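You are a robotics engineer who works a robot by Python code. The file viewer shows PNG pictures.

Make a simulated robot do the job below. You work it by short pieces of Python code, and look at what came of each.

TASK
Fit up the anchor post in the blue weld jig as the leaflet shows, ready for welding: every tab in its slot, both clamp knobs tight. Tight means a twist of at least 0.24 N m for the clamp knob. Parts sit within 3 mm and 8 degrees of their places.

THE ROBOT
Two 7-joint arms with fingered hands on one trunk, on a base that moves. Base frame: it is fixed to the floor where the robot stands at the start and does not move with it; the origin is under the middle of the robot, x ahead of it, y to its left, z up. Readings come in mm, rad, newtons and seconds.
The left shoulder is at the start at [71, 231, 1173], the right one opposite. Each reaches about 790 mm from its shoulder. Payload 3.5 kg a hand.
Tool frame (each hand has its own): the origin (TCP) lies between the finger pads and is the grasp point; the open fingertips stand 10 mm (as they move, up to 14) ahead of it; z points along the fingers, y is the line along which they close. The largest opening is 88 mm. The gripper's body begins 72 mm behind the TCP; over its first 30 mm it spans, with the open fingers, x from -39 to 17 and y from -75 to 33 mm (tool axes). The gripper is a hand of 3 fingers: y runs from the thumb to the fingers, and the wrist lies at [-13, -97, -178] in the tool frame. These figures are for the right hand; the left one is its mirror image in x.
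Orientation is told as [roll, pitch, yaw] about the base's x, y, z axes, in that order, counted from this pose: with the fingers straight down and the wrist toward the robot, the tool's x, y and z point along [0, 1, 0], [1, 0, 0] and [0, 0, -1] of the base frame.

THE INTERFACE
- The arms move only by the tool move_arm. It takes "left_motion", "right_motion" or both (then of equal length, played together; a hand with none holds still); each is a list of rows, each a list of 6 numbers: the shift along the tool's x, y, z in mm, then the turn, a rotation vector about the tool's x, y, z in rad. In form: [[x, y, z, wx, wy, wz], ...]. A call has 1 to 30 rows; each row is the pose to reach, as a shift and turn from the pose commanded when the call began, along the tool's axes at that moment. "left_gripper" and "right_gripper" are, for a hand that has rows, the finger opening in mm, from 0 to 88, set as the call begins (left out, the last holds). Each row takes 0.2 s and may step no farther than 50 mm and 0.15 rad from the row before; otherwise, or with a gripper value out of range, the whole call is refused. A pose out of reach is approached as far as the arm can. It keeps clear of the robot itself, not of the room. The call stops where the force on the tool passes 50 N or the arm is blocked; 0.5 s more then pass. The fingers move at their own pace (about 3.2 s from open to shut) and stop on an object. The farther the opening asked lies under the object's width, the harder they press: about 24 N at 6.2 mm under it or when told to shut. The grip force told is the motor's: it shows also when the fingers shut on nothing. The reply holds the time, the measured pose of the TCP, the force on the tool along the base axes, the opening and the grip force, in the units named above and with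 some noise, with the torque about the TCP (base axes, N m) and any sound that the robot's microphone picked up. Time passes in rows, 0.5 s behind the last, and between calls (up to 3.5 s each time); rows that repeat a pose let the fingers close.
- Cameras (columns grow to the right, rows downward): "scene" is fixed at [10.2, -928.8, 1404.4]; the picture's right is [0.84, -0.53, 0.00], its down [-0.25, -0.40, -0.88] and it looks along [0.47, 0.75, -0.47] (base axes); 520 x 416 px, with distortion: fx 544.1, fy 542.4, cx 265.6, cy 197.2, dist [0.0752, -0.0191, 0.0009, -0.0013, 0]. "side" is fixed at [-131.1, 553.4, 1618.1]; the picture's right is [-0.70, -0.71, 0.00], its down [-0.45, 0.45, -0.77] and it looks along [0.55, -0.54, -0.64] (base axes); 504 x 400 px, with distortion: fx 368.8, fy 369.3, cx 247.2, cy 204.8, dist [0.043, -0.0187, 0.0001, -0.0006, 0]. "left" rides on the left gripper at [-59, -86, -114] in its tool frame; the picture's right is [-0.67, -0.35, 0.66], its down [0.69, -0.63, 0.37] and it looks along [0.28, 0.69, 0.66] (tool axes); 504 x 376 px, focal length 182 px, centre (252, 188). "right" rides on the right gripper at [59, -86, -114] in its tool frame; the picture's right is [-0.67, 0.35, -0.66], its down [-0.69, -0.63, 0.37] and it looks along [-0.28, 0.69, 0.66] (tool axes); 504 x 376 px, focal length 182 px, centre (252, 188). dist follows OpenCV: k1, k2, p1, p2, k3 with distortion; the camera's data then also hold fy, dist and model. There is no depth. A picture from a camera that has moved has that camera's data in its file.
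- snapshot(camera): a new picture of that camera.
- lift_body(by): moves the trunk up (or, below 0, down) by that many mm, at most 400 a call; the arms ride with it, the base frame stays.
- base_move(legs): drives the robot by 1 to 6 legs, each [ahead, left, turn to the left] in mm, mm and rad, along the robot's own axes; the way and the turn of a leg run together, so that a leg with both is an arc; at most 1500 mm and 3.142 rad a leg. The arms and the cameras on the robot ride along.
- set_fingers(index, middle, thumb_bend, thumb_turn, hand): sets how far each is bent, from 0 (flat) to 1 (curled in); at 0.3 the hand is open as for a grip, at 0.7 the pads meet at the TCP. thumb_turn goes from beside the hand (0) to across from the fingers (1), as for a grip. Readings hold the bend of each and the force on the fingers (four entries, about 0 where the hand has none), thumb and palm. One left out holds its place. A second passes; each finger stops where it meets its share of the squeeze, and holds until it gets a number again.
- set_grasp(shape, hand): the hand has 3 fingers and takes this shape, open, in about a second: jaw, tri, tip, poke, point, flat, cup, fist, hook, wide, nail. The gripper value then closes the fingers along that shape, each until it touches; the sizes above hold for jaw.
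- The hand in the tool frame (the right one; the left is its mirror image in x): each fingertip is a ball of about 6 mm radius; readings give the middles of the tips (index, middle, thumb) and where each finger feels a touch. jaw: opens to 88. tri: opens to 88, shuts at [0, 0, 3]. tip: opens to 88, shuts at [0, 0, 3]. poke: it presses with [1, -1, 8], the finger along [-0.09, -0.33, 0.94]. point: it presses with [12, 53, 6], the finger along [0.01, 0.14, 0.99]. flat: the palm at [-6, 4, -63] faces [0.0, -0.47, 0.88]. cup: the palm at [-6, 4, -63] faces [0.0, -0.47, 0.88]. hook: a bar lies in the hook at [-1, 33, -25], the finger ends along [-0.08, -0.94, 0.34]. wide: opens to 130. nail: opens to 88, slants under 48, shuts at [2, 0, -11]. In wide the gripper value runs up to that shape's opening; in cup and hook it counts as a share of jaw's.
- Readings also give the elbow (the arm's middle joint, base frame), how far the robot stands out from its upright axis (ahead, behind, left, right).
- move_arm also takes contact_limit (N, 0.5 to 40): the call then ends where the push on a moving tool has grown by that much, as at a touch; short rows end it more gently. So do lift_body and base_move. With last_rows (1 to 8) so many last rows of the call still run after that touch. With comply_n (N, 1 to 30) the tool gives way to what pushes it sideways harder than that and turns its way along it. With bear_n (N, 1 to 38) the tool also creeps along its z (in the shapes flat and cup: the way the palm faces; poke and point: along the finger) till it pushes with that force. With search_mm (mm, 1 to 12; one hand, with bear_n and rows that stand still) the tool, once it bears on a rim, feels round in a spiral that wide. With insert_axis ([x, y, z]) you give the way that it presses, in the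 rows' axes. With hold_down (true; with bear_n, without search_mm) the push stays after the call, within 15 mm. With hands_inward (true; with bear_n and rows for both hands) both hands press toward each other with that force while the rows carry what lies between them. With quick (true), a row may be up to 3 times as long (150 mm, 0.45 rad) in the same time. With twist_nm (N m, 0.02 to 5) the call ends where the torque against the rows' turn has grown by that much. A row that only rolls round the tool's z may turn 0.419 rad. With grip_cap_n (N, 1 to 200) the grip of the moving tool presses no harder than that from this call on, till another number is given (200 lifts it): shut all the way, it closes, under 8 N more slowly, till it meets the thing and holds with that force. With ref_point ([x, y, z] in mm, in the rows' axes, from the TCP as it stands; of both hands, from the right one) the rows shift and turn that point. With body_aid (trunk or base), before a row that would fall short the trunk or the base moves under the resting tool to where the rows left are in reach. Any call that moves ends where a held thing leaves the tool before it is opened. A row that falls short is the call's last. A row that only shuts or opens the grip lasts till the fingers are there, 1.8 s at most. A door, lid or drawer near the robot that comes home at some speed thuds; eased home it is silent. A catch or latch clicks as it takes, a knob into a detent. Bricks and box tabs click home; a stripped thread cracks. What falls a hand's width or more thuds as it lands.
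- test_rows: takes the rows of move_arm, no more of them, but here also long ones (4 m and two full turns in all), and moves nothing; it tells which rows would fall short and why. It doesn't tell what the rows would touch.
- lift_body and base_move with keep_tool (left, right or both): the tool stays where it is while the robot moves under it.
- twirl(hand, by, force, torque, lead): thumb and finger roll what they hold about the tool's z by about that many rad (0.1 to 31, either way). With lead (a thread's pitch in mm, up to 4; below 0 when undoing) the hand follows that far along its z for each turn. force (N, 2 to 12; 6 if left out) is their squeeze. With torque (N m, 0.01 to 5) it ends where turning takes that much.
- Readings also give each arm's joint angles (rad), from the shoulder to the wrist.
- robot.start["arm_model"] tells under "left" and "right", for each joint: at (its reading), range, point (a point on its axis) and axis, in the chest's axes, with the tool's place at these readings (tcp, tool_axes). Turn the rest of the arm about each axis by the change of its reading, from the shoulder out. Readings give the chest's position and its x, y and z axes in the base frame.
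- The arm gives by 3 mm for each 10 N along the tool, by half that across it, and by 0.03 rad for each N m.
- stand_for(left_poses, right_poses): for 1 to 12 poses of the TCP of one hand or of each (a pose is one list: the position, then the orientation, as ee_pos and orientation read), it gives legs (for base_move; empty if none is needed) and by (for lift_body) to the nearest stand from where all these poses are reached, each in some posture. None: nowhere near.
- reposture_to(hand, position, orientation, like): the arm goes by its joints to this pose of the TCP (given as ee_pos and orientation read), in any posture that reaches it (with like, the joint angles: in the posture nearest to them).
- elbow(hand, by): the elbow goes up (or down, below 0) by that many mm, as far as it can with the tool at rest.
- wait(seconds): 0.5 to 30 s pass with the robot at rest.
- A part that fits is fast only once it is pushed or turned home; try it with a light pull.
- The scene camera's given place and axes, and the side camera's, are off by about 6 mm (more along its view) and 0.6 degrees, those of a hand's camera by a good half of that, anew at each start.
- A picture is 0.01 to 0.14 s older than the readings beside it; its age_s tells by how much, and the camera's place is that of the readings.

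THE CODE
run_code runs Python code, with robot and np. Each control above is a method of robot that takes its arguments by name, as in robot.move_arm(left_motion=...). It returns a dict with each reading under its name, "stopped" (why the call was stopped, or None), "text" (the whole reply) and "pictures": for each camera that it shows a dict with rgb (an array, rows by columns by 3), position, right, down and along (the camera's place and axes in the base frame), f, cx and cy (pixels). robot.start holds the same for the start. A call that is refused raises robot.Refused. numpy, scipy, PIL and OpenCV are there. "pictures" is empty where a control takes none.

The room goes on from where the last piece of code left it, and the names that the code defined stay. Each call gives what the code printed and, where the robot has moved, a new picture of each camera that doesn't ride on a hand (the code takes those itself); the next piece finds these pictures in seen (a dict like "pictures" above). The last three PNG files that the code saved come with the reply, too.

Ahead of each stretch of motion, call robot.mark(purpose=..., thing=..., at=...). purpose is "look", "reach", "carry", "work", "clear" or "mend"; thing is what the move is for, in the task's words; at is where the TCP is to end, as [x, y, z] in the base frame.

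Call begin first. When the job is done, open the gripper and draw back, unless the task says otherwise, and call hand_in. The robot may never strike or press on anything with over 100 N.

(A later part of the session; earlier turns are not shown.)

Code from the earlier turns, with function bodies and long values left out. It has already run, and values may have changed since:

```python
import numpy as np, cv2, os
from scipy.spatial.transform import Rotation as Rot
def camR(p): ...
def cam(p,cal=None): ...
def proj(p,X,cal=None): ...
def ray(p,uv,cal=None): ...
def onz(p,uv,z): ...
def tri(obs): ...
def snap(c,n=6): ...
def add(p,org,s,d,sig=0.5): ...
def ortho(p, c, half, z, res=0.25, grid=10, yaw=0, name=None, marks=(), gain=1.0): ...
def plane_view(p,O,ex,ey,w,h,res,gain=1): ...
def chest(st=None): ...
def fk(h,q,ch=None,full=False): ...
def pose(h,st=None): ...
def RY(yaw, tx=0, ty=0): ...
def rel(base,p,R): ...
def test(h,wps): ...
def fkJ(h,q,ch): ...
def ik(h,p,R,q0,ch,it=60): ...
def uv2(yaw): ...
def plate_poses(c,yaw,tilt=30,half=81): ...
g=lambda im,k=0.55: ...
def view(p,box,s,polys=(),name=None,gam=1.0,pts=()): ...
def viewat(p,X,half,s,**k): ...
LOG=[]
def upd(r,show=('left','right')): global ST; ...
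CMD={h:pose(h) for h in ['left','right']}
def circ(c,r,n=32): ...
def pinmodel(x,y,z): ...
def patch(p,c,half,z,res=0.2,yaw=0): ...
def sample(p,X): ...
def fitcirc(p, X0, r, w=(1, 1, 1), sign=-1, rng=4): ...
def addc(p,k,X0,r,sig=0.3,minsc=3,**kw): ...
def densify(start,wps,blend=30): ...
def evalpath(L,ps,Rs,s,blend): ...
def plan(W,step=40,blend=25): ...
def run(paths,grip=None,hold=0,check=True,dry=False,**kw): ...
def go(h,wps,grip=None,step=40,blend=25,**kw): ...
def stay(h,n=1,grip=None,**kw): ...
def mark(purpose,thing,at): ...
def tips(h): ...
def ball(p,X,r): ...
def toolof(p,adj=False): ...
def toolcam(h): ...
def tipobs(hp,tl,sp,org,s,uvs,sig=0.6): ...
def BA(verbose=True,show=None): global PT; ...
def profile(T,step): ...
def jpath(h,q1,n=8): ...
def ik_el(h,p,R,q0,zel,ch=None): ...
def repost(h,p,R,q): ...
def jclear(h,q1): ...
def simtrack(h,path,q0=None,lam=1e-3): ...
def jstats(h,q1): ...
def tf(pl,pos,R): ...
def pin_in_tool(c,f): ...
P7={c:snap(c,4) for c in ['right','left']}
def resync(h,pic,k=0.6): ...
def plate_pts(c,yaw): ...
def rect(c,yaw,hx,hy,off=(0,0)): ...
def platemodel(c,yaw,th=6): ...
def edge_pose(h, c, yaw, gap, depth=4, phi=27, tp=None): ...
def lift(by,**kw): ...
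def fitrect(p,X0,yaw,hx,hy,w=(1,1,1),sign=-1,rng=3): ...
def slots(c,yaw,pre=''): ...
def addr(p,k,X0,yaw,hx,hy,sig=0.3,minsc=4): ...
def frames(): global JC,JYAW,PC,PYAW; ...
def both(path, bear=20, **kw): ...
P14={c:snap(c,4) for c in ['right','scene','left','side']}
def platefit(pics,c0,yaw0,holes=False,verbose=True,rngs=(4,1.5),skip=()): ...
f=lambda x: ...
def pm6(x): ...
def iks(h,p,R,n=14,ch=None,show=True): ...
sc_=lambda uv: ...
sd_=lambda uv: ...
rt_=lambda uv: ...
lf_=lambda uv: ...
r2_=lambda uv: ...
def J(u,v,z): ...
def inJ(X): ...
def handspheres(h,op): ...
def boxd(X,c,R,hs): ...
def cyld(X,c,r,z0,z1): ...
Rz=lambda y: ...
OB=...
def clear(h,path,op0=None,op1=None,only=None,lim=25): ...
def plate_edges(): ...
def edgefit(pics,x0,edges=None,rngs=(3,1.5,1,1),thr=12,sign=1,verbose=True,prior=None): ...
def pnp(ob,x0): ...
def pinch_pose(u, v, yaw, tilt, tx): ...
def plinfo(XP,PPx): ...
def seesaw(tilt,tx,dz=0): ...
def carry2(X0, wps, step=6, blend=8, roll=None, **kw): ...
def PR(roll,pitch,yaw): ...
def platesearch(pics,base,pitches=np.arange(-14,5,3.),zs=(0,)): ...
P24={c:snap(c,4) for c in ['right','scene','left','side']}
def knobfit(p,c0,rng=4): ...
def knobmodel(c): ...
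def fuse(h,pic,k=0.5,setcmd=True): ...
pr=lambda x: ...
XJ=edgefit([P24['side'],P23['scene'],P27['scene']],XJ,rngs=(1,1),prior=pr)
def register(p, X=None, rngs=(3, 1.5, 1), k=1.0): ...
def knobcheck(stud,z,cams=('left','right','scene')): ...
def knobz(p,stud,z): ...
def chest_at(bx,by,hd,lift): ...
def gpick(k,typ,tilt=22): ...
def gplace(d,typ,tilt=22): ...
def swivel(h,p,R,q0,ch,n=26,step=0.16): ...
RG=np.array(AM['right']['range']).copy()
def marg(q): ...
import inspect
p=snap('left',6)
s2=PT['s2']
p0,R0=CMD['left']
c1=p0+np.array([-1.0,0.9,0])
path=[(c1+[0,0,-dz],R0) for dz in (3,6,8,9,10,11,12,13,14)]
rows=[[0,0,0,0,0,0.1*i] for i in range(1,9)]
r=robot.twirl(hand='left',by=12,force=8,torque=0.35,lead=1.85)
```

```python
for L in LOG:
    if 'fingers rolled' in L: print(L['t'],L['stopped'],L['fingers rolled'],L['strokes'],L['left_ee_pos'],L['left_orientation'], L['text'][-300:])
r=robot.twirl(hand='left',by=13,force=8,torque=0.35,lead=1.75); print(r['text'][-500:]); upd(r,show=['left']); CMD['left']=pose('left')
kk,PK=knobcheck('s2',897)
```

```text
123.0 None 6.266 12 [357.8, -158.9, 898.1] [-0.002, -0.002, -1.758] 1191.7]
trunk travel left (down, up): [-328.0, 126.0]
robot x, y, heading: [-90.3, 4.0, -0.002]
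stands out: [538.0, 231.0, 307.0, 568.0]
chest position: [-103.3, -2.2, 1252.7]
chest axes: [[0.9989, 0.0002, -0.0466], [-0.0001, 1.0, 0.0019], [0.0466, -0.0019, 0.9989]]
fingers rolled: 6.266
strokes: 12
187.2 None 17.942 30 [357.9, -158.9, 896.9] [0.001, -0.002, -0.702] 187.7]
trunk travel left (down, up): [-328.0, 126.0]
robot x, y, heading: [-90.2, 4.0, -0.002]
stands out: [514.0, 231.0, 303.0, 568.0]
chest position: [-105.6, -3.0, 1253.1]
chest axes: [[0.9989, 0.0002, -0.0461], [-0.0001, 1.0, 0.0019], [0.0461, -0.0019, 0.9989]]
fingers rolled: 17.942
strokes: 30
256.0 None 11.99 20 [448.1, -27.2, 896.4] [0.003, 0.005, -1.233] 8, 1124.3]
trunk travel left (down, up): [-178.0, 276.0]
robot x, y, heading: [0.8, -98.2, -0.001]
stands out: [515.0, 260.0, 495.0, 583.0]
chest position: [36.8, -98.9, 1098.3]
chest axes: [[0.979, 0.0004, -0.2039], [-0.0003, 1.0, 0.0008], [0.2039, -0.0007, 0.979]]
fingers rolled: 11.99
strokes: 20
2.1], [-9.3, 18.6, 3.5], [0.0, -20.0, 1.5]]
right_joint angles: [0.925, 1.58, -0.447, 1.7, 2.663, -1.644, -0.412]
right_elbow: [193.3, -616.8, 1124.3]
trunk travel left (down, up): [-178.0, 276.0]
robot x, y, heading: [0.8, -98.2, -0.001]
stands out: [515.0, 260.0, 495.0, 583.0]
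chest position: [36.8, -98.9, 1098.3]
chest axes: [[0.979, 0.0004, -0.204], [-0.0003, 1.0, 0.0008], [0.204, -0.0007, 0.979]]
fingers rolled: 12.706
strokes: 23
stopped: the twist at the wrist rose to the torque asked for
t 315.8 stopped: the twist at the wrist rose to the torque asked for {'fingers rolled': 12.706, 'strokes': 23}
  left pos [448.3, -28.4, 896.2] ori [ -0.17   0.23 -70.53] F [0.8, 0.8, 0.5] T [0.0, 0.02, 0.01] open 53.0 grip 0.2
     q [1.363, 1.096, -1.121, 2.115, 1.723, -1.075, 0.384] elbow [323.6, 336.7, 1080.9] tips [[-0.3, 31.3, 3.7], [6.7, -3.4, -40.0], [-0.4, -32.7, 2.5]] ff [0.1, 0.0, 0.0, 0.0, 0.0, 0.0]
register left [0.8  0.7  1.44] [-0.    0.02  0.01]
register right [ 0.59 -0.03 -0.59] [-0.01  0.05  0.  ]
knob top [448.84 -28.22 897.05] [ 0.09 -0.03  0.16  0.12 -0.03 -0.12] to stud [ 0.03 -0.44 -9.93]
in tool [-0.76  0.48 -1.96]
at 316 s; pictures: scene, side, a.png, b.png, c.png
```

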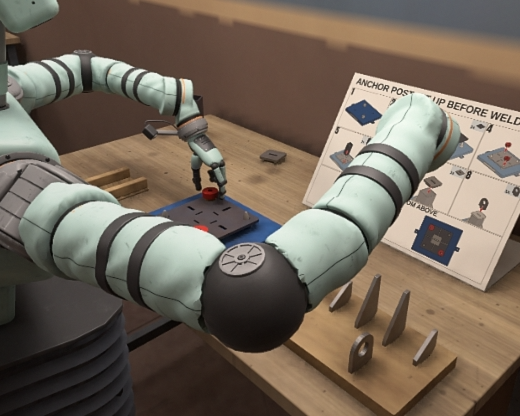

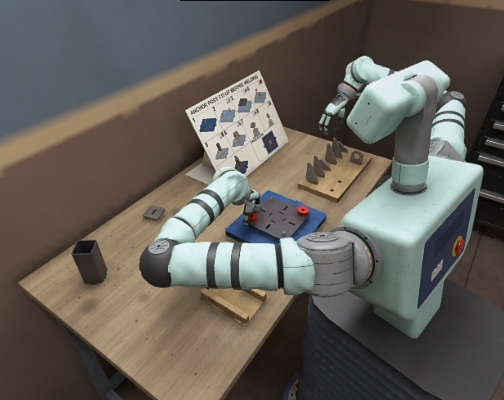

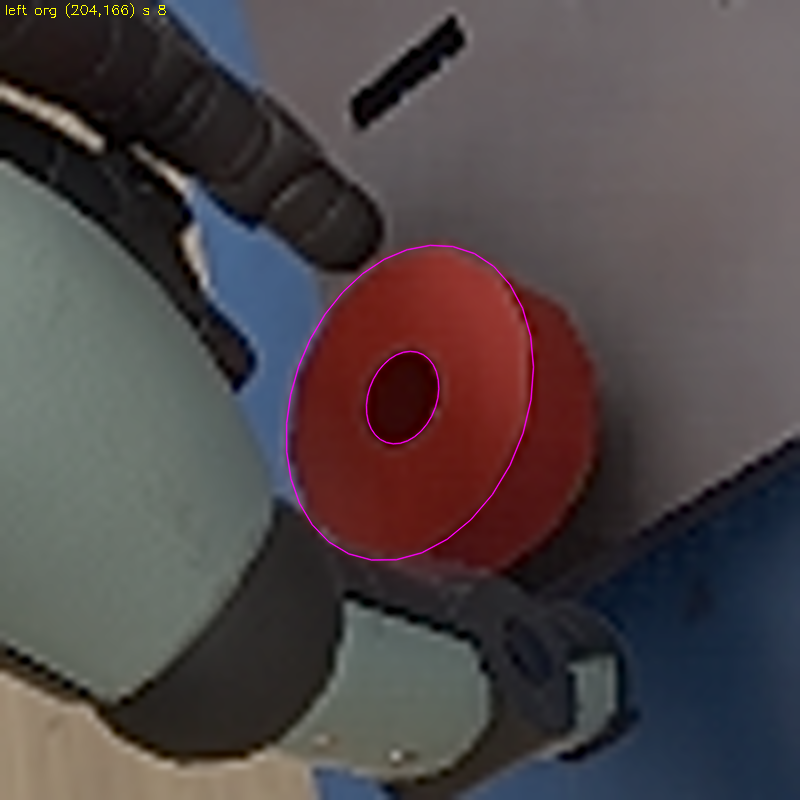

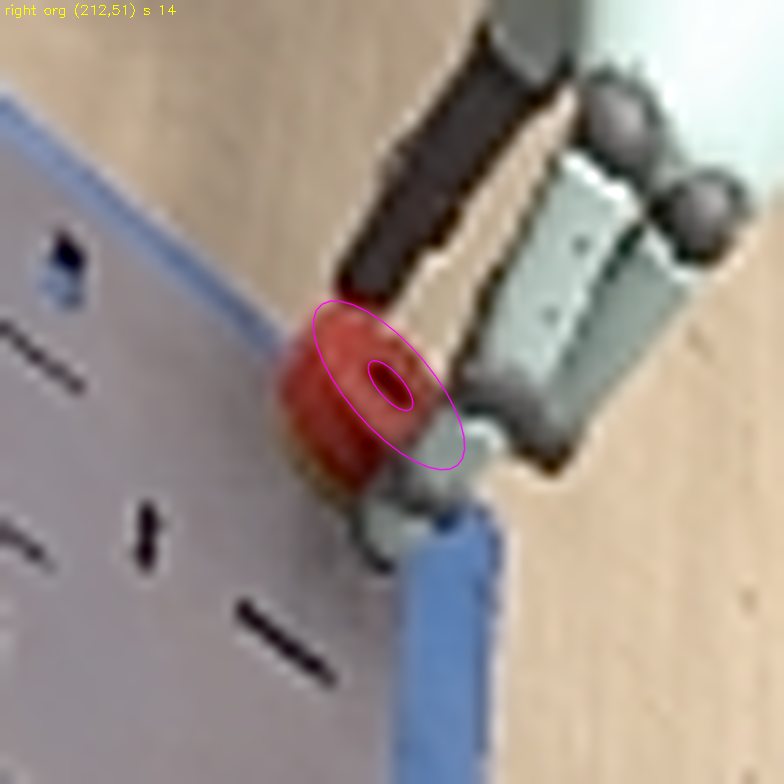

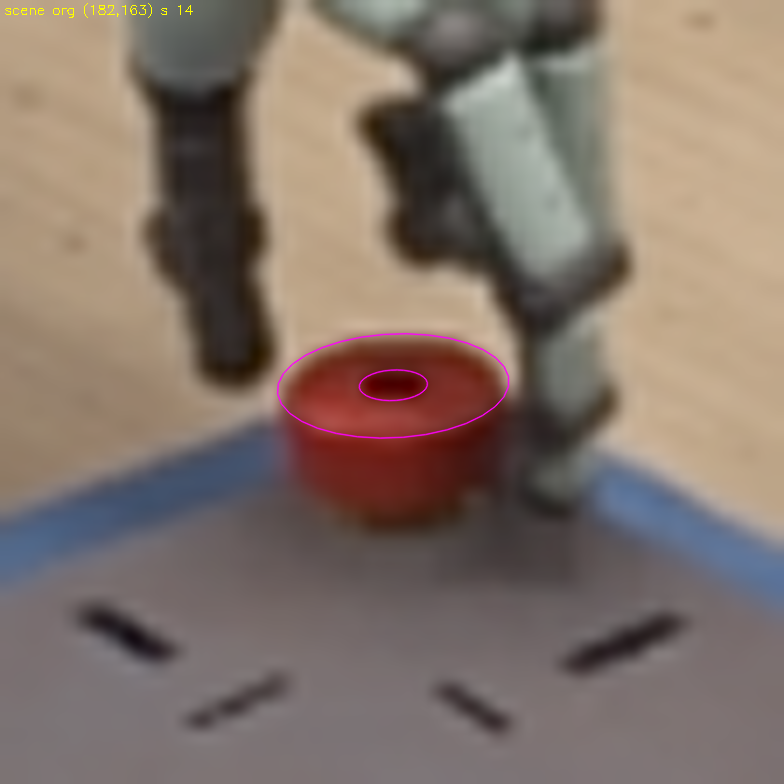

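```python
for L in LOG:
    if 90<L['t']<200: print(L['t'],(L['stopped'] or '')[:40],L['left_ee_pos'],L['left_orientation'],L['left_torque'],L['left_opening'])
print(PT)
S={c:snap(c,8) for c in ('scene','side')}
def tubemodel(c,yaw,H=110,a=25,tab=5):
    c=np.array(c,float); Rm=Rz(yaw); P=[]
    cs=np.array([[1,1],[1,-1],[-1,-1],[-1,1],[1,1]],float)
    P.append(np.c_[cs*a,np.zeros(5)]@Rm.T+c); P.append(np.c_[cs*(a-3),np.zeros(5)]@Rm.T+c)
    P.append(np.c_[cs*a,np.zeros(5)-H]@Rm.T+c)
    for k in cs[:4]: P.append(np.array([[*(k*a),0],[*(k*a),-H]])@Rm.T+c)
    for k in range(4):
        R2=Rm@Rz(90*k); P.append(np.array([[a,-8,-H],[a,-8,-H-tab],[a,8,-H-tab],[a,8,-H]])@R2.T+c)
    return P
print(Rz(90))
tc=np.array([614,392,954.])
viewat(S['side'],tc-[0,0,55],35,12,polys=tubemodel(tc,47),name='a.png',gam=0.6)
viewat(S['scene'],tc-[0,0,55],35,12,polys=tubemodel(tc,47),name='b.png',gam=0.6)
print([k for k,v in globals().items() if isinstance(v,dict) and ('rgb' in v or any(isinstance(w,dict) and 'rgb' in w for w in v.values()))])
```

```text
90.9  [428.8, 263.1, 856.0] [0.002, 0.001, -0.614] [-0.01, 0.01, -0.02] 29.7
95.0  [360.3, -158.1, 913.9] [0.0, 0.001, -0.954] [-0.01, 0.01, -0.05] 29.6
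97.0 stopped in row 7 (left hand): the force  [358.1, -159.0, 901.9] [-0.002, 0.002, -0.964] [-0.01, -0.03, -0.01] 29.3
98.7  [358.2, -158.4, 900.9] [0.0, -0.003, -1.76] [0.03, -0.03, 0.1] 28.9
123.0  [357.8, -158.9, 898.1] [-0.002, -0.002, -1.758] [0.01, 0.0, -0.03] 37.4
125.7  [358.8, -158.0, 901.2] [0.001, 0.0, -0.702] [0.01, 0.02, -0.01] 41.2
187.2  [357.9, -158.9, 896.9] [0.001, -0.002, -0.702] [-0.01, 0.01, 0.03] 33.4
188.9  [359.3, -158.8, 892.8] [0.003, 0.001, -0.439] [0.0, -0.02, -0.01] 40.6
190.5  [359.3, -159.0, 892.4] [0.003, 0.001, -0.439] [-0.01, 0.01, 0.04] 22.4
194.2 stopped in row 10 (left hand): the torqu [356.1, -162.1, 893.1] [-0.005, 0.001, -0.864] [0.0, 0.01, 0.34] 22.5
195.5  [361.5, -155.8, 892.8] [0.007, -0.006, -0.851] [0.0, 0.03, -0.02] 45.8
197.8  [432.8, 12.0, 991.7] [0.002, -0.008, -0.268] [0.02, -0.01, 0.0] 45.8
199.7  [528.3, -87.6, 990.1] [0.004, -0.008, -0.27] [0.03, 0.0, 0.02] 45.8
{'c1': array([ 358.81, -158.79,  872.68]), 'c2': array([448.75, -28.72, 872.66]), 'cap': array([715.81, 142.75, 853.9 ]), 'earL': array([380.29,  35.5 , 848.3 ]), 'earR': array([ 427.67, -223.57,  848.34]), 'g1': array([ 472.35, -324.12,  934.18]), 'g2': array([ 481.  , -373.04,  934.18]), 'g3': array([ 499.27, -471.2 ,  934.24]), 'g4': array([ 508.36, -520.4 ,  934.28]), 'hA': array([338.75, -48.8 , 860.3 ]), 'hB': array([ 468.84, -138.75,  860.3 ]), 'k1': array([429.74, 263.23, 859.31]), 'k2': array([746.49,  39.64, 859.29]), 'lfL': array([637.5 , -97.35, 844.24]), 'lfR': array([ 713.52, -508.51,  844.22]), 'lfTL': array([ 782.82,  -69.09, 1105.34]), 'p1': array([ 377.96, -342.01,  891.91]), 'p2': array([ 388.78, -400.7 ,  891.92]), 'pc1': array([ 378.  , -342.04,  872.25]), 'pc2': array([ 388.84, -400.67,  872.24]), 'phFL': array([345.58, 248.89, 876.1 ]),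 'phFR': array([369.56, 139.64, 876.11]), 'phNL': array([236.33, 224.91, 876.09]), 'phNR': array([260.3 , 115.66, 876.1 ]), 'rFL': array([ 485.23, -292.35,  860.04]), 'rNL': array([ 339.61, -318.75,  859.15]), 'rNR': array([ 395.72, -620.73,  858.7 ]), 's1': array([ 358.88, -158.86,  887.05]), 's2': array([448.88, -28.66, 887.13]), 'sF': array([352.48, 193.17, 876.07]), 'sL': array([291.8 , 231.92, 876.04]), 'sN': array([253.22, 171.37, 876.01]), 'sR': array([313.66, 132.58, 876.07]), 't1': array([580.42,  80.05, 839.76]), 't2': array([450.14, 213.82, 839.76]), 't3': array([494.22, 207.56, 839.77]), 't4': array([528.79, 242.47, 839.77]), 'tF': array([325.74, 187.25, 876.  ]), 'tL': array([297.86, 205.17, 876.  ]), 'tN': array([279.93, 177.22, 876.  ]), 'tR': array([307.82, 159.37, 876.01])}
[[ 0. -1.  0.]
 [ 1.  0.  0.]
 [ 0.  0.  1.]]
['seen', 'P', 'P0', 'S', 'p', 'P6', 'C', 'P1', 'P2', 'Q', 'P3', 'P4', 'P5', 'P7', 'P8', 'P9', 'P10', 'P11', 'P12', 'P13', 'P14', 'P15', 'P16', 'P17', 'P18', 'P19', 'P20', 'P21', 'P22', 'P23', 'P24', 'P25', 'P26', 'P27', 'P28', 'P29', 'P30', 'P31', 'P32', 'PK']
at 316 s; pictures: a.png, b.png
```

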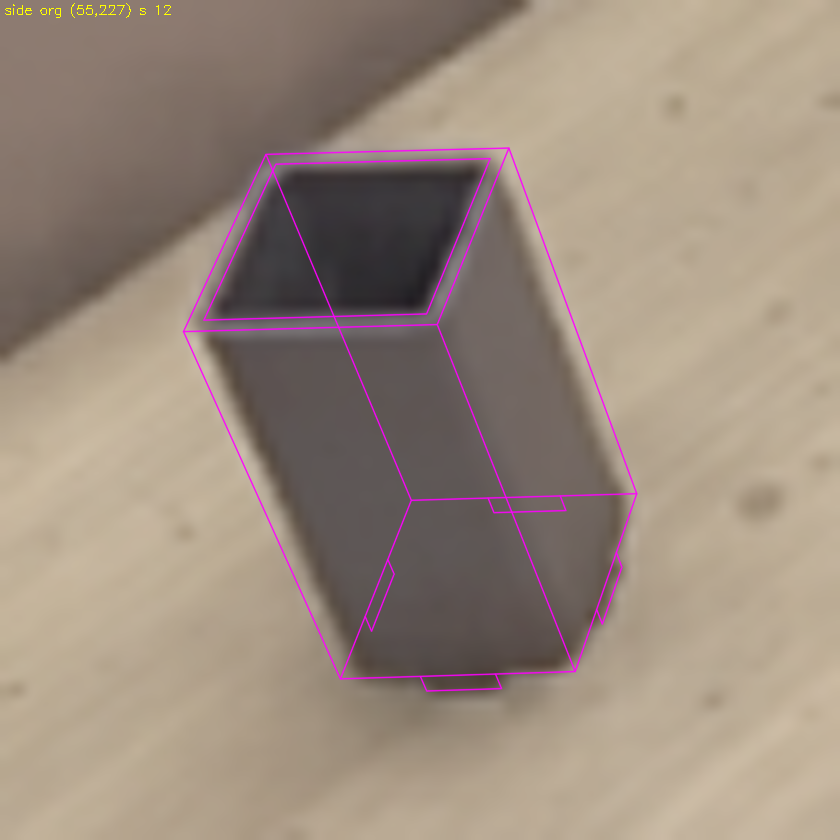

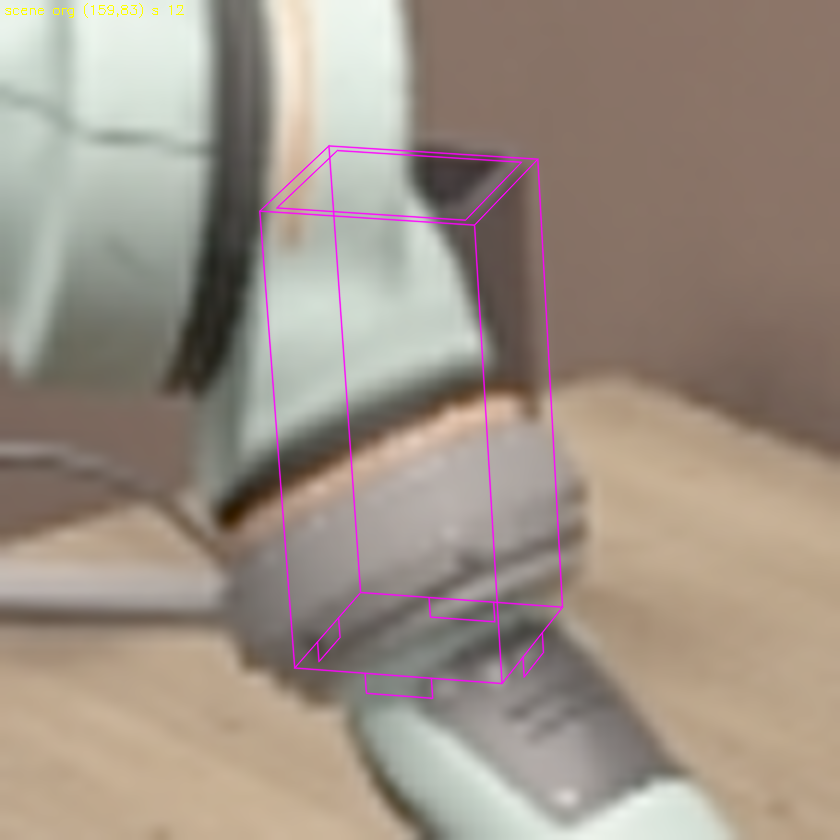

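```python
allp=[]
for k,v in list(globals().items()):
    if isinstance(v,dict) and k[0]=='P' and k!='PT':
        for c,w in (v.items() if 'rgb' not in v else [(v.get('name'),v)]):
            if isinstance(w,dict) and 'rgb' in w:
                w.setdefault('name',c); allp.append((k,c,w))
allp.append(('p','left',p))
for k,c,w in allp:
    R_,t_=cam(w); z=(tc-t_)@R_[:,2]
    uv=proj(w,tc); uv2_=proj(w,tc-[0,0,110])
    if c=='left' and z>0 and 0<uv[0]<504 and 0<uv[1]<376: print(k,c,uv.round(),uv2_.round(),round(z),t_.round())
print([(k,c) for k,c,w in allp if c=='scene'])
```

```text
P left [196. 309.] [226. 306.] 493 [ 427.  -76. 1300.]
P0 left [196. 309.] [226. 306.] 493 [ 427.  -76. 1299.]
P6 left [192. 277.] [219. 278.] 555 [ 337.  -76. 1300.]
P1 left [192. 276.] [220. 277.] 557 [ 336.  -76. 1300.]
P7 left [192. 277.] [220. 278.] 554 [ 337.  -75. 1299.]
P8 left [192. 277.] [220. 278.] 554 [ 337.  -75. 1299.]
P9 left [192. 277.] [219. 278.] 555 [ 338.  -76. 1300.]
P10 left [192. 277.] [219. 278.] 554 [ 338.  -76. 1300.]
P12 left [217. 278.] [240. 279.] 619 [ 338.  -75. 1397.]
P13 left [159.  56.] [190. 112.] 332 [196. 246. 997.]
P14 left [159.  66.] [190. 119.] 340 [ 202.  234. 1010.]
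P24 left [100. 267.] [178. 271.] 236 [ 322.  266. 1020.]
P25 left [ 47. 265.] [149. 271.] 203 [322. 267. 970.]
P26 left [ 48. 265.] [149. 271.] 204 [321. 267. 970.]
[('P', 'scene'), ('P0', 'scene'), ('P6', 'scene'), ('P1', 'scene'), ('P2', 'scene'), ('P3', 'scene'), ('P4', 'scene'), ('P5', 'scene'), ('P9', 'scene'), ('P10', 'scene'), ('P11', 'scene'), ('P12', 'scene'), ('P13', 'scene'), ('P14', 'scene'), ('P15', 'scene'), ('P16', 'scene'), ('P17', 'scene'), ('P18', 'scene'), ('P19', 'scene'), ('P20', 'scene'), ('P21', 'scene'), ('P22', 'scene'), ('P23', 'scene'), ('P24', 'scene'), ('P25', 'scene'), ('P27', 'scene'), ('P28', 'scene'), ('P29', 'scene'), ('P30', 'scene'), ('P31', 'scene'), ('P32', 'scene'), ('PK', 'scene')]
at 316 s; pictures: none, as the robot has not moved
```

```python
viewat(P24['left'],tc-[0,0,55],75,6,polys=tubemodel(tc,47),name='a.png',gam=0.6)
viewat(P14['left'],tc-[0,0,55],55,8,polys=tubemodel(tc,47),name='b.png',gam=0.6)
viewat(P7['left'],tc-[0,0,55],35,12,polys=tubemodel(tc,47),name='c.png',gam=0.6)
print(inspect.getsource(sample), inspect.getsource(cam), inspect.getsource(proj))
```

```text
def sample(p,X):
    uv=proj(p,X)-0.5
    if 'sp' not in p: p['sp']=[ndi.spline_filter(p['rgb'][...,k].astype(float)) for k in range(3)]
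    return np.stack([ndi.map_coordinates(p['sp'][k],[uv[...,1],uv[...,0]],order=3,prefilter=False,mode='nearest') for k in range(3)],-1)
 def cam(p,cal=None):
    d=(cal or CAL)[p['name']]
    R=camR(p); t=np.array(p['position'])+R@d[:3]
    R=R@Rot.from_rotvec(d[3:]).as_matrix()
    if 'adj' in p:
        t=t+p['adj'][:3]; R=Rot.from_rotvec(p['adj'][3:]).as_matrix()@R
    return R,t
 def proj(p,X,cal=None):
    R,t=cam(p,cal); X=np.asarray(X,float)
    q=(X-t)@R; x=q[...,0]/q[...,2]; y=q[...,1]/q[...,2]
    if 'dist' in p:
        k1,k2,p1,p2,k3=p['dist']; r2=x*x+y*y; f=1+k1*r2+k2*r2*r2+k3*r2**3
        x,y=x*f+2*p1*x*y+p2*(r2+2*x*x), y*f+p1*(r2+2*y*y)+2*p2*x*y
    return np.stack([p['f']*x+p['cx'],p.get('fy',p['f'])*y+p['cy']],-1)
at 316 s; pictures: a.png, b.png, c.png
```

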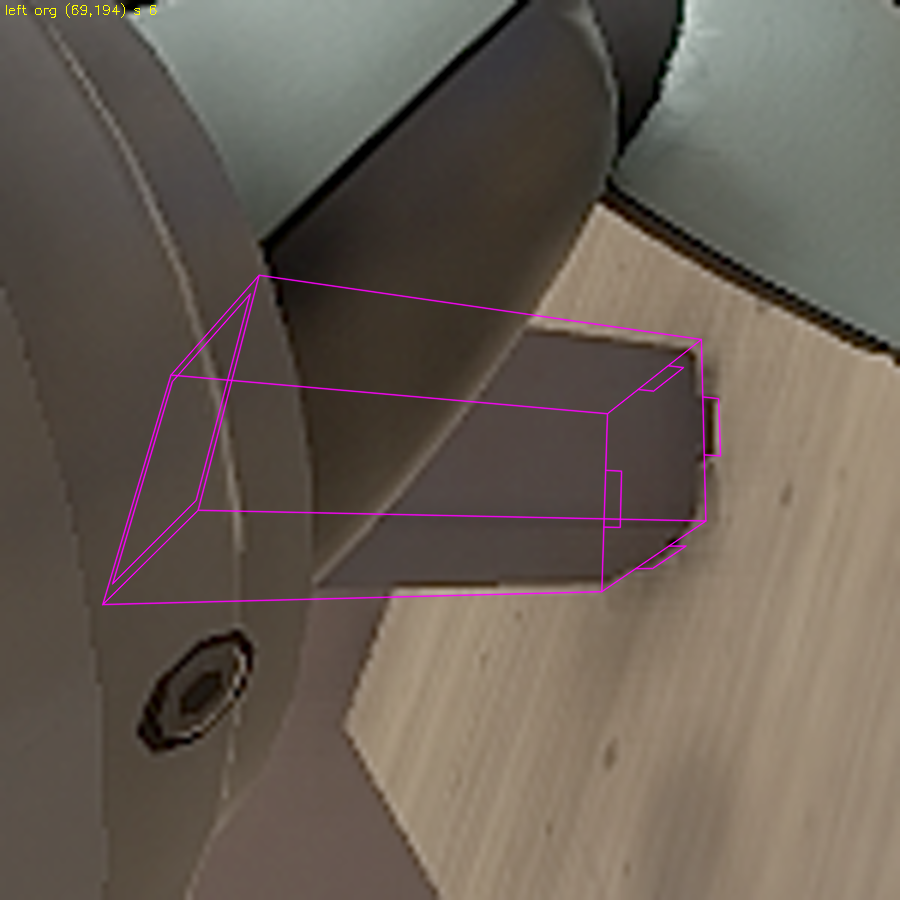

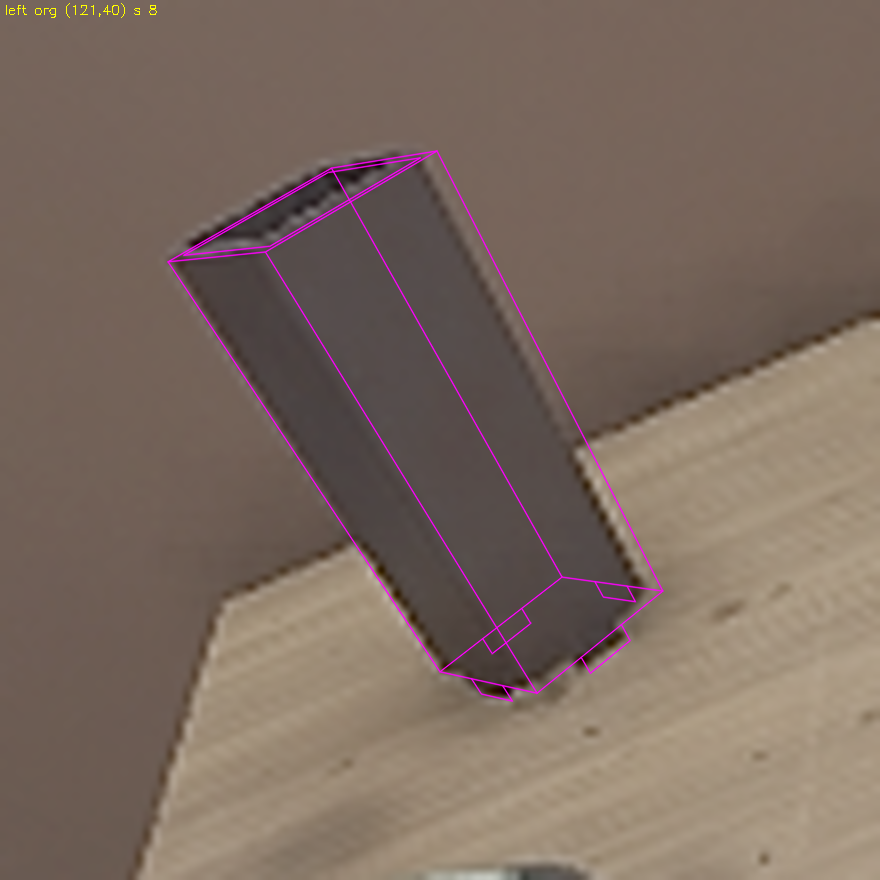

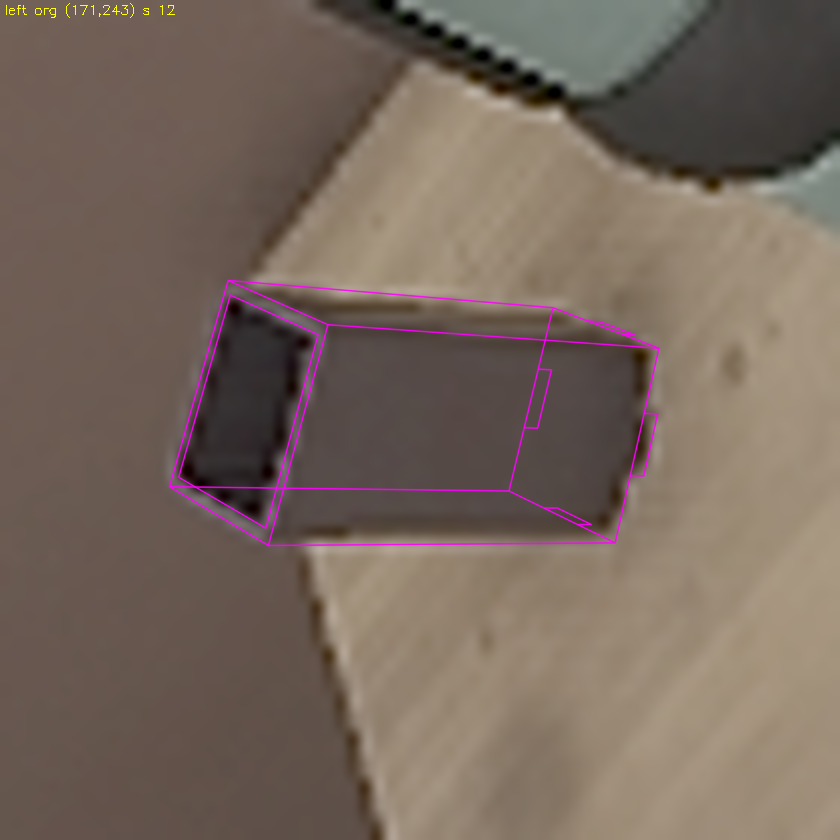

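```python
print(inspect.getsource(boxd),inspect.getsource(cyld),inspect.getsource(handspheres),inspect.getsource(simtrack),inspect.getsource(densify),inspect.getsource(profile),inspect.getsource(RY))
tc=np.array([614.8,393,954.7])
p0,R0=CMD['left']
wps=[(p0+[0,0,25],R0),(np.array([470,40,975.]),RY(-50)),(np.array([595,350,1000.]),RY(42)),(np.array([tc[0],tc[1],982.]),RY(47))]
pp=plan({'left':wps},42,25)
run(pp,dry=True)
for (q,e),(pz,Rz_) in zip(simtrack('left',pp['left']),pp['left']): print(pz.round(),q,e.round())
```

```text
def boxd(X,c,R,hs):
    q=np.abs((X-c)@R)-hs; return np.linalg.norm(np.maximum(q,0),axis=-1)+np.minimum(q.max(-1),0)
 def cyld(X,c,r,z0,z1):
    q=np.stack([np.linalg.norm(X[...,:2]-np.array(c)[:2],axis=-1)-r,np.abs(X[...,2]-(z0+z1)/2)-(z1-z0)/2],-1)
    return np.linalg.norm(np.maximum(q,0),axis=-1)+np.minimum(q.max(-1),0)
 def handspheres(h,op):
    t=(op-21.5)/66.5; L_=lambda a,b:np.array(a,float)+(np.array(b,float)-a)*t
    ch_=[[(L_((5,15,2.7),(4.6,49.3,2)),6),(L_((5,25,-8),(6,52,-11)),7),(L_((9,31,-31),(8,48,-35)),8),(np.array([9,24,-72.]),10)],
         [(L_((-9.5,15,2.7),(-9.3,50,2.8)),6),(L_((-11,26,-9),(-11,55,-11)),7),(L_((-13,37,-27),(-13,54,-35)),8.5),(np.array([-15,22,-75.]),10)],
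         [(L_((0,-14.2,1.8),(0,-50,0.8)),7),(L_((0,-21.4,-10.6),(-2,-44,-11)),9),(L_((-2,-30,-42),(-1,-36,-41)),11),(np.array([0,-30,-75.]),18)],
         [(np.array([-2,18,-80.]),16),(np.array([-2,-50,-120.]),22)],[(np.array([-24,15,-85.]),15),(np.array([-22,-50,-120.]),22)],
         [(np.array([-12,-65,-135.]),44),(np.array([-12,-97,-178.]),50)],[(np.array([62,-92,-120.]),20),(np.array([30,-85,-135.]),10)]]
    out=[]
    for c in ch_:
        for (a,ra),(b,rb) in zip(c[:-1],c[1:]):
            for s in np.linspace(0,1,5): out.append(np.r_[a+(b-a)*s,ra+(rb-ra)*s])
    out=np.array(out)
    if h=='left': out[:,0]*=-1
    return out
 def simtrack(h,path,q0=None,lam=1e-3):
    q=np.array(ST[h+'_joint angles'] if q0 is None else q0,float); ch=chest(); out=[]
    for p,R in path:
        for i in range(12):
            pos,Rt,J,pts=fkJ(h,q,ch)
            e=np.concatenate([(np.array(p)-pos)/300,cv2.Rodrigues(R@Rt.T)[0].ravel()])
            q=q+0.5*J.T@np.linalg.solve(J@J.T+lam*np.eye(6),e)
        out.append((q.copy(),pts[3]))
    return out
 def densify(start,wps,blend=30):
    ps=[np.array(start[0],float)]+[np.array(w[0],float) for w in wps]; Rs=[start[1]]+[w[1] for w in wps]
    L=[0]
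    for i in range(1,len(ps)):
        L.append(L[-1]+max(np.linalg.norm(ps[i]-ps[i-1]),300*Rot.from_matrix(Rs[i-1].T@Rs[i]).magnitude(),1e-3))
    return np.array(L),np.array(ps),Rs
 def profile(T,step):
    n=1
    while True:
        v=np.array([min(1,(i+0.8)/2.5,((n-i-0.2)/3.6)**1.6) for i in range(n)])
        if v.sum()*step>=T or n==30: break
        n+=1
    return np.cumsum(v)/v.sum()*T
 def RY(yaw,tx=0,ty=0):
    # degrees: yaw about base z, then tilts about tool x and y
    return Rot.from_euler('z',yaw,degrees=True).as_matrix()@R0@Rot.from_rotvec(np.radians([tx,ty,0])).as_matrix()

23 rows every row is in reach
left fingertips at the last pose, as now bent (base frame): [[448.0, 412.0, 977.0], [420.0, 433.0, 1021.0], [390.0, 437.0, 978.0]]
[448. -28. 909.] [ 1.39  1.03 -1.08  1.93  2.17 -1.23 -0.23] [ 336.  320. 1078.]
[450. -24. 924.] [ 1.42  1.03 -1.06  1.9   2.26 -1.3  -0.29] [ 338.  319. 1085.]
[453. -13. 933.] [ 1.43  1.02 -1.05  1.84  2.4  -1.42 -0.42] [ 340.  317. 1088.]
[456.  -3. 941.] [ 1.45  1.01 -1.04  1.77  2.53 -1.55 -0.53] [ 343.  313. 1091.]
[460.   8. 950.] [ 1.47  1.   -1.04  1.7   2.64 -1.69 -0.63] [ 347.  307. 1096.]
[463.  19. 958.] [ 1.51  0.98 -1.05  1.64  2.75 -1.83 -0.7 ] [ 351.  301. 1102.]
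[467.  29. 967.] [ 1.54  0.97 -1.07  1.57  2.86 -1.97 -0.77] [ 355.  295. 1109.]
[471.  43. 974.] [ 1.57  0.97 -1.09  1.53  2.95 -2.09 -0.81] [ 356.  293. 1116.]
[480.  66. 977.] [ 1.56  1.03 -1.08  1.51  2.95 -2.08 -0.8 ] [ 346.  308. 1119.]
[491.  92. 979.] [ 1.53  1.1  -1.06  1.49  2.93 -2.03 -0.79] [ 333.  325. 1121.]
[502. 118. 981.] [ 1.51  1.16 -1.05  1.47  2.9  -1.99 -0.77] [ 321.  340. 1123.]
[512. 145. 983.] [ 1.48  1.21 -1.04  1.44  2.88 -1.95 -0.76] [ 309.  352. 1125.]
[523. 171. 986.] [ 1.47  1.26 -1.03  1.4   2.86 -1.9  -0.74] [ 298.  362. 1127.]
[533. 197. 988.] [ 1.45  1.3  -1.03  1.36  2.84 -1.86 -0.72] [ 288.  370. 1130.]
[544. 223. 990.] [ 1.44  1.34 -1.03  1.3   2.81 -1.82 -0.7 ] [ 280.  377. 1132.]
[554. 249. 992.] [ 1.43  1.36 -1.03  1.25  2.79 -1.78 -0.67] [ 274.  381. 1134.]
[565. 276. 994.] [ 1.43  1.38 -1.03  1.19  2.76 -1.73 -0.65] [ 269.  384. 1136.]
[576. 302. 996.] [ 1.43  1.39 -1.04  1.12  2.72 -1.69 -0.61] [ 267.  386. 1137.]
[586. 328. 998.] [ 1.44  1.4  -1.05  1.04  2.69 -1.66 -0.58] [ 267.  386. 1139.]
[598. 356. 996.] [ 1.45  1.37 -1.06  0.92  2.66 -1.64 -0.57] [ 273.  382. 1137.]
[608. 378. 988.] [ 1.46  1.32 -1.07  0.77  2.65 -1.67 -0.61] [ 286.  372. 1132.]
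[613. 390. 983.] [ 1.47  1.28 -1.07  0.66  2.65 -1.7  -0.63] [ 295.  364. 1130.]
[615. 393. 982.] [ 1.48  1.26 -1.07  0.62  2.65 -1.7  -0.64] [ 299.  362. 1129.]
at 316 s; pictures: scene, side
```

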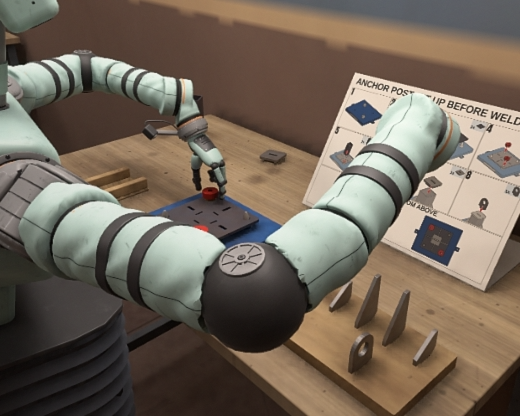

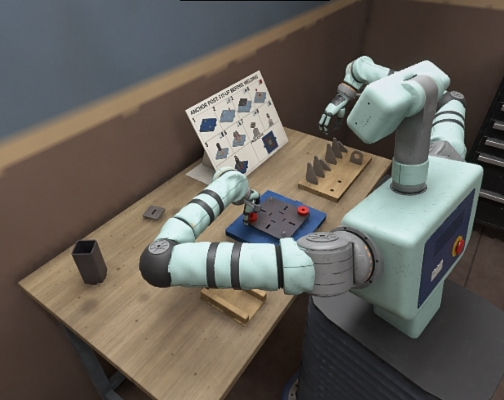

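```python
R0=np.array([[0,1,0],[1,0,0],[0,0,-1.]])
import types,dis
def gl(code):
    s={i.argval for i in dis.get_instructions(code) if i.opname=='LOAD_GLOBAL'}
    for c_ in code.co_consts:
        if isinstance(c_,types.CodeType): s|=gl(c_)
    return s
use={}
for n_,f_ in list(globals().items())+[('OB_'+k_,v_) for k_,v_ in OB.items()]:
    if isinstance(f_,types.FunctionType) and f_.__globals__ is globals():
        for g_ in gl(f_.__code__):
            if g_ in globals() and not isinstance(globals()[g_],(types.ModuleType,type)): use.setdefault(g_,[]).append(n_)
print({k_:v_ for k_,v_ in use.items() if not callable(globals()[k_])})
print([k_ for k_ in use if callable(globals()[k_])])
print(pose('left'),pose('right'),CMD['right'])
```

```text
{'R0': ['ori2R', 'R2ori', 'RY'], 'CAL': ['cam', 'BA'], 'robot': ['_snap', 'test', 'upd', 'run', 'mark', 'repost', 'lift', 'f'], 'OBS': ['add', 'BA', 'addc', 'addr'], 'PT': ['BA', 'frames', 'plinfo', 'knobcheck', 'knobz', 'gpick', 'OB_pinA', 'OB_pinB', 'OB_st1', 'OB_st2', 'OB_leaflet'], 'EXTRA': ['BA', 'tipobs'], 'ADJS': ['BA'], 'ST': ['chest', 'pose', 'upd', 'tips', 'jpath', 'jclear', 'simtrack', 'jstats', 'clear', 'plinfo'], 'AM': ['fk', 'fkJ', 'ik'], 'CMD': ['test', 'plan', 'run', 'stay', 'repost', 'resync', 'lift', 'both', 'f', 'plinfo', 'carry2', 'fuse', 'knobcheck'], 'LOG': ['upd'], 'MNT': ['toolof', 'toolcam', 'fuse'], 'TIP88': ['edge_pose'], 'PC': ['frames'], 'JC': ['frames', 'J', 'inJ'], 'JYAW': ['frames', 'edgefit', 'pinch_pose', 'seesaw', 'PR', 'gplace', 'OB_jig', 'OB_plate'], 'PYAW': ['frames'], 'PM': ['both'], 'P5': ['sc_', 'sd_', 'rt_'], 'P15': ['lf_', 'r2_'], 'EJ': ['J', 'inJ'], 'OB': ['clear'], 'PE': ['edgefit', 'platesearch'], 'LOC': ['pnp'], 'ZP': ['pr', 'gplace', 'OB_plate'], 'XJ': ['register'], 'gex': ['gpick'],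 'gy': ['gpick'], 'RG': ['marg']}
['_snap', 'camR', 'cam', 'ray', 'proj', 'least_squares', 'tri', 'chest', 'ori2R', 'rel', 'fkJ', 'uv2', 'RY', 'g', 'view', 'circ', 'sample', 'fitcirc', 'profile', 'evalpath', 'densify', 'pose', 'upd', 'plan', 'run', 'toolof', 'fk', 'R2ori', 'jclear', 'tf', 'rect', 'plate_pts', 'fitrect', 'Rz', 'platemodel', 'ik_el', 'handspheres', 'inJ', 'J', 'gl', 'edgefit', 'knobfit', 'snap', 'register', 'viewat', 'knobmodel', 'boxd', 'cyld']
(array([448.3, -28.4, 896.2]), array([[ 0.94,  0.33, -0.  ],
       [ 0.33, -0.94,  0.  ],
       [-0.  , -0.  , -1.  ]])) (array([ 478.5, -441.8, 1009. ]), array([[-0.97,  0.26,  0.01],
       [ 0.26,  0.97,  0.  ],
       [-0.01,  0.  , -1.  ]])) (array([ 478.35, -441.9 , 1008.66]), array([[-0.97,  0.26,  0.01],
       [ 0.26,  0.97, -0.  ],
       [-0.01,  0.  , -1.  ]]))
at 316 s; pictures: none, as the robot has not moved
```

```python
CMD['left']=pose('left')
import copy
KEEP={k_:copy.deepcopy(globals()[k_]) for k_ in ['R0','JC','JYAW','EJ','ZP','XJ','gex','gy']}
KEEPF={k_:globals()[k_] for k_ in use if callable(globals()[k_]) and k_!='run'}
_run0=run
def run(*a,**k):
    for k_,v_ in KEEP.items(): assert np.allclose(globals()[k_],v_),k_
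    for k_,v_ in KEEPF.items(): assert callable(globals()[k_]),k_
    for h_ in a[0]:
        pz,Rr=pose(h_); assert np.linalg.norm(pz-CMD[h_][0])<12 and Rot.from_matrix(Rr@CMD[h_][1].T).magnitude()<0.08,'CMD off'
    return _run0(*a,**k)
OB['tube']=lambda X:boxd(X,np.array([614.8,393,897.]),Rz(47),np.array([25,25,57.7]))
OB['st1']=lambda X:cyld(X,PT['s1'],17,878,897)
OB['st2']=lambda X:cyld(X,PT['s2'],17,878,897)
pa,Ra=CMD['left']
wps=[(pa+[0,0,25],Ra),(np.array([470,40,975.]),RY(-50)),(np.array([595,350,1000.]),RY(42)),(np.array([tc[0],tc[1],982.]),RY(47))]
pp=plan({'left':wps},42,25)
run(pp,dry=True); clear('left',pp['left'],53,88)
def showtrack(h,path,q0=None):
    tr=simtrack(h,path,q0)
    for (q_,e_),(pz,_) in zip(tr,path): print(pz.round(),q_,e_.round())
    return tr[-1][0]
qe=showtrack('left',pp['left'])
print(RG)
```

```text
19 rows every row is in reach
left fingertips at the last pose, as now bent (base frame): [[635.0, 417.0, 977.0], [606.0, 397.0, 1021.0], [592.0, 371.0, 978.0]]
left {'st2': (13.5, 0, [-5.0, 34.0, 2.0]), 'plate': (21.9, 0, [9.0, 34.0, 3.0])}
[448. -28. 909.] [ 1.39  1.1  -1.11  2.11  1.76 -1.1   0.39] [ 325.  335. 1088.]
[452. -16. 930.] [ 1.43  1.15 -1.1   2.13  1.8  -1.11  0.45] [ 318.  343. 1103.]
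[460.   9. 951.] [ 1.45  1.24 -1.08  2.15  1.8  -1.13  0.56] [ 302.  360. 1121.]
[469.  35. 970.] [ 1.48  1.33 -1.07  2.17  1.81 -1.15  0.66] [ 284.  373. 1137.]
[479.  62. 977.] [ 1.48  1.4  -1.07  2.17  1.79 -1.16  0.76] [ 268.  383. 1146.]
[490.  88. 979.] [ 1.48  1.45 -1.08  2.16  1.76 -1.17  0.85] [ 255.  391. 1152.]
[500. 115. 981.] [ 1.48  1.5  -1.09  2.15  1.73 -1.19  0.95] [ 243.  397. 1157.]
[511. 141. 983.] [ 1.48  1.54 -1.1   2.13  1.7  -1.21  1.05] [ 234.  402. 1161.]
[522. 168. 985.] [ 1.48  1.57 -1.11  2.09  1.68 -1.25  1.15] [ 227.  404. 1164.]
[532. 195. 987.] [ 1.48  1.58 -1.12  2.05  1.66 -1.29  1.24] [ 223.  406. 1166.]
[543. 221. 990.] [ 1.49  1.59 -1.14  2.    1.65 -1.34  1.33] [ 221.  406. 1167.]
[554. 248. 992.] [ 1.5   1.59 -1.16  1.94  1.64 -1.4   1.43] [ 221.  406. 1168.]
[564. 274. 994.] [ 1.51  1.58 -1.17  1.87  1.64 -1.46  1.51] [ 224.  405. 1168.]
[575. 301. 996.] [ 1.53  1.56 -1.19  1.78  1.64 -1.52  1.6 ] [ 230.  402. 1167.]
[586. 327. 998.] [ 1.54  1.53 -1.21  1.69  1.64 -1.58  1.67] [ 237.  399. 1166.]
[598. 356. 996.] [ 1.55  1.5  -1.23  1.57  1.64 -1.61  1.71] [ 246.  394. 1163.]
[608. 378. 988.] [ 1.53  1.47 -1.23  1.47  1.62 -1.59  1.69] [ 253.  391. 1157.]
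[613. 390. 983.] [ 1.52  1.45 -1.24  1.42  1.6  -1.57  1.67] [ 257.  389. 1154.]
[615. 393. 982.] [ 1.52  1.45 -1.24  1.4   1.6  -1.56  1.66] [ 258.  389. 1153.]
[[-1.15  2.97]
 [-0.4   2.57]
 [-2.57  2.57]
 [ 0.25  2.51]
 [-2.86  2.86]
 [-2.1   2.1 ]
 [-3.    3.  ]]
at 316 s; pictures: scene, side
```

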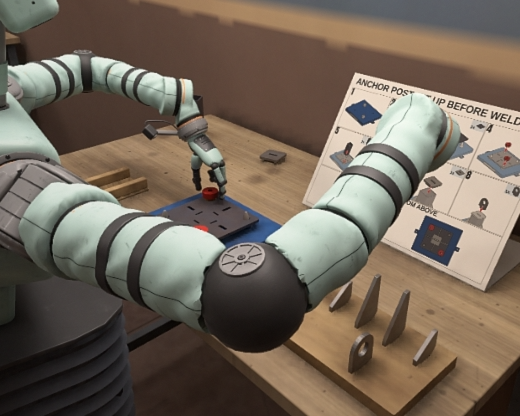

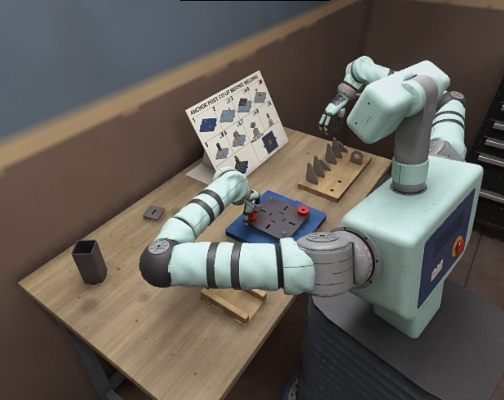

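```python
print(XJ)
for yw in (10.34,-79.66):
    W2=[(np.array([tc[0],tc[1],940.]),RY(47)),(np.array([tc[0]-5,tc[1]-10,990.]),RY(47)),(np.array([560,250,1015.]),RY(47+(yw-47)*0.3)),(np.array([XJ[0]+10,XJ[1]+20,1015.]),RY(yw)),(np.array([XJ[0],XJ[1],995.]),RY(yw)),(np.array([XJ[0],XJ[1],972.]),RY(yw))]
    print(yw,test('left',wps+W2)['text'])
    D_=densify(wps[-1],W2); path_=evalpath(*D_,np.linspace(0,D_[0][-1],16),20)
    showtrack('left',path_,qe)
```

```text
[405.44 -94.54 877.99  -0.     0.     0.18]
10.34 every row is in reach
left fingertips at the last pose, as now bent (base frame): [[436.0, -88.0, 967.0], [401.0, -87.0, 1011.0], [374.0, -99.0, 968.0]]
[615. 393. 982.] [ 1.52  1.45 -1.24  1.4   1.6  -1.56  1.66] [ 258.  389. 1153.]
[614. 392. 951.] [ 1.47  1.44 -1.25  1.42  1.55 -1.5   1.69] [ 258.  390. 1143.]
[610. 382. 981.] [ 1.52  1.46 -1.24  1.45  1.6  -1.58  1.71] [ 256.  390. 1155.]
[597. 350. 996.] [ 1.56  1.48 -1.24  1.58  1.64 -1.66  1.78] [ 250.  392. 1163.]
[ 583.  310. 1004.] [ 1.59  1.5  -1.23  1.71  1.68 -1.72  1.87] [ 248.  392. 1169.]
[ 568.  270. 1011.] [ 1.63  1.49 -1.23  1.83  1.72 -1.78  1.96] [ 250.  389. 1174.]
[ 552.  231. 1015.] [ 1.67  1.47 -1.24  1.94  1.76 -1.84  2.05] [ 256.  384. 1179.]
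[ 534.  192. 1015.] [ 1.71  1.43 -1.25  2.03  1.8  -1.9   2.15] [ 266.  377. 1183.]
[ 516.  152. 1015.] [ 1.76  1.38 -1.27  2.11  1.85 -1.95  2.26] [ 279.  365. 1187.]
[ 499.  113. 1015.] [ 1.82  1.3  -1.29  2.18  1.89 -2.    2.36] [ 296.  349. 1193.]
[ 481.   74. 1015.] [ 1.88  1.21 -1.31  2.22  1.94 -2.04  2.47] [ 314.  327. 1201.]
[ 464.   34. 1015.] [ 1.94  1.11 -1.34  2.24  1.98 -2.06  2.56] [ 332.  299. 1210.]
[ 446.   -5. 1015.] [ 2.    1.   -1.36  2.25  2.01 -2.07  2.64] [ 348.  267. 1220.]
[ 429.  -44. 1015.] [ 2.05  0.87 -1.37  2.23  2.04 -2.07  2.7 ] [ 360.  230. 1229.]
[ 412.  -81. 1007.] [ 2.09  0.75 -1.39  2.2   2.05 -2.07  2.77] [ 369.  192. 1232.]
[405. -95. 972.] [ 2.04  0.66 -1.44  2.2   1.96 -2.06  2.85] [ 380.  171. 1214.]
-79.66 every row is in reach
left fingertips at the last pose, as now bent (base frame): [[411.0, -124.0, 967.0], [412.0, -89.0, 1011.0], [400.0, -62.0, 968.0]]
[615. 393. 982.] [ 1.52  1.45 -1.24  1.4   1.6  -1.56  1.66] [ 258.  389. 1153.]
[614. 390. 954.] [ 1.47  1.44 -1.25  1.43  1.55 -1.51  1.69] [ 258.  391. 1144.]
[606. 373. 991.] [ 1.54  1.48 -1.23  1.49  1.62 -1.59  1.68] [ 251.  392. 1159.]
[593. 337. 999.] [ 1.53  1.53 -1.2   1.64  1.64 -1.54  1.59] [ 238.  399. 1164.]
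[ 579.  301. 1005.] [ 1.53  1.56 -1.17  1.76  1.66 -1.49  1.49] [ 229.  402. 1168.]
[ 566.  265. 1012.] [ 1.53  1.58 -1.14  1.85  1.7  -1.44  1.37] [ 223.  404. 1171.]
[ 550.  228. 1015.] [ 1.53  1.59 -1.11  1.94  1.73 -1.38  1.26] [ 221.  405. 1173.]
[ 533.  190. 1015.] [ 1.53  1.58 -1.09  2.02  1.76 -1.33  1.15] [ 223.  404. 1172.]
[ 517.  152. 1015.] [ 1.53  1.56 -1.07  2.08  1.8  -1.29  1.04] [ 230.  401. 1171.]
[ 500.  115. 1015.] [ 1.54  1.51 -1.05  2.12  1.85 -1.27  0.94] [ 242.  396. 1168.]
[ 483.   77. 1015.] [ 1.55  1.45 -1.03  2.15  1.89 -1.25  0.83] [ 259.  386. 1163.]
[ 466.   39. 1015.] [ 1.57  1.36 -1.02  2.16  1.94 -1.25  0.73] [ 279.  373. 1158.]
[ 449.    2. 1015.] [ 1.59  1.26 -1.01  2.16  1.98 -1.26  0.64] [ 303.  354. 1152.]
[ 433.  -36. 1015.] [ 1.61  1.14 -1.01  2.13  2.03 -1.27  0.54] [ 327.  330. 1146.]
[ 416.  -74. 1012.] [ 1.63  1.02 -1.02  2.1   2.06 -1.28  0.46] [ 350.  300. 1138.]
[405. -95. 972.] [ 1.58  0.94 -1.07  2.13  1.9  -1.23  0.5 ] [ 361.  285. 1115.]
at 316 s; pictures: scene, side
```

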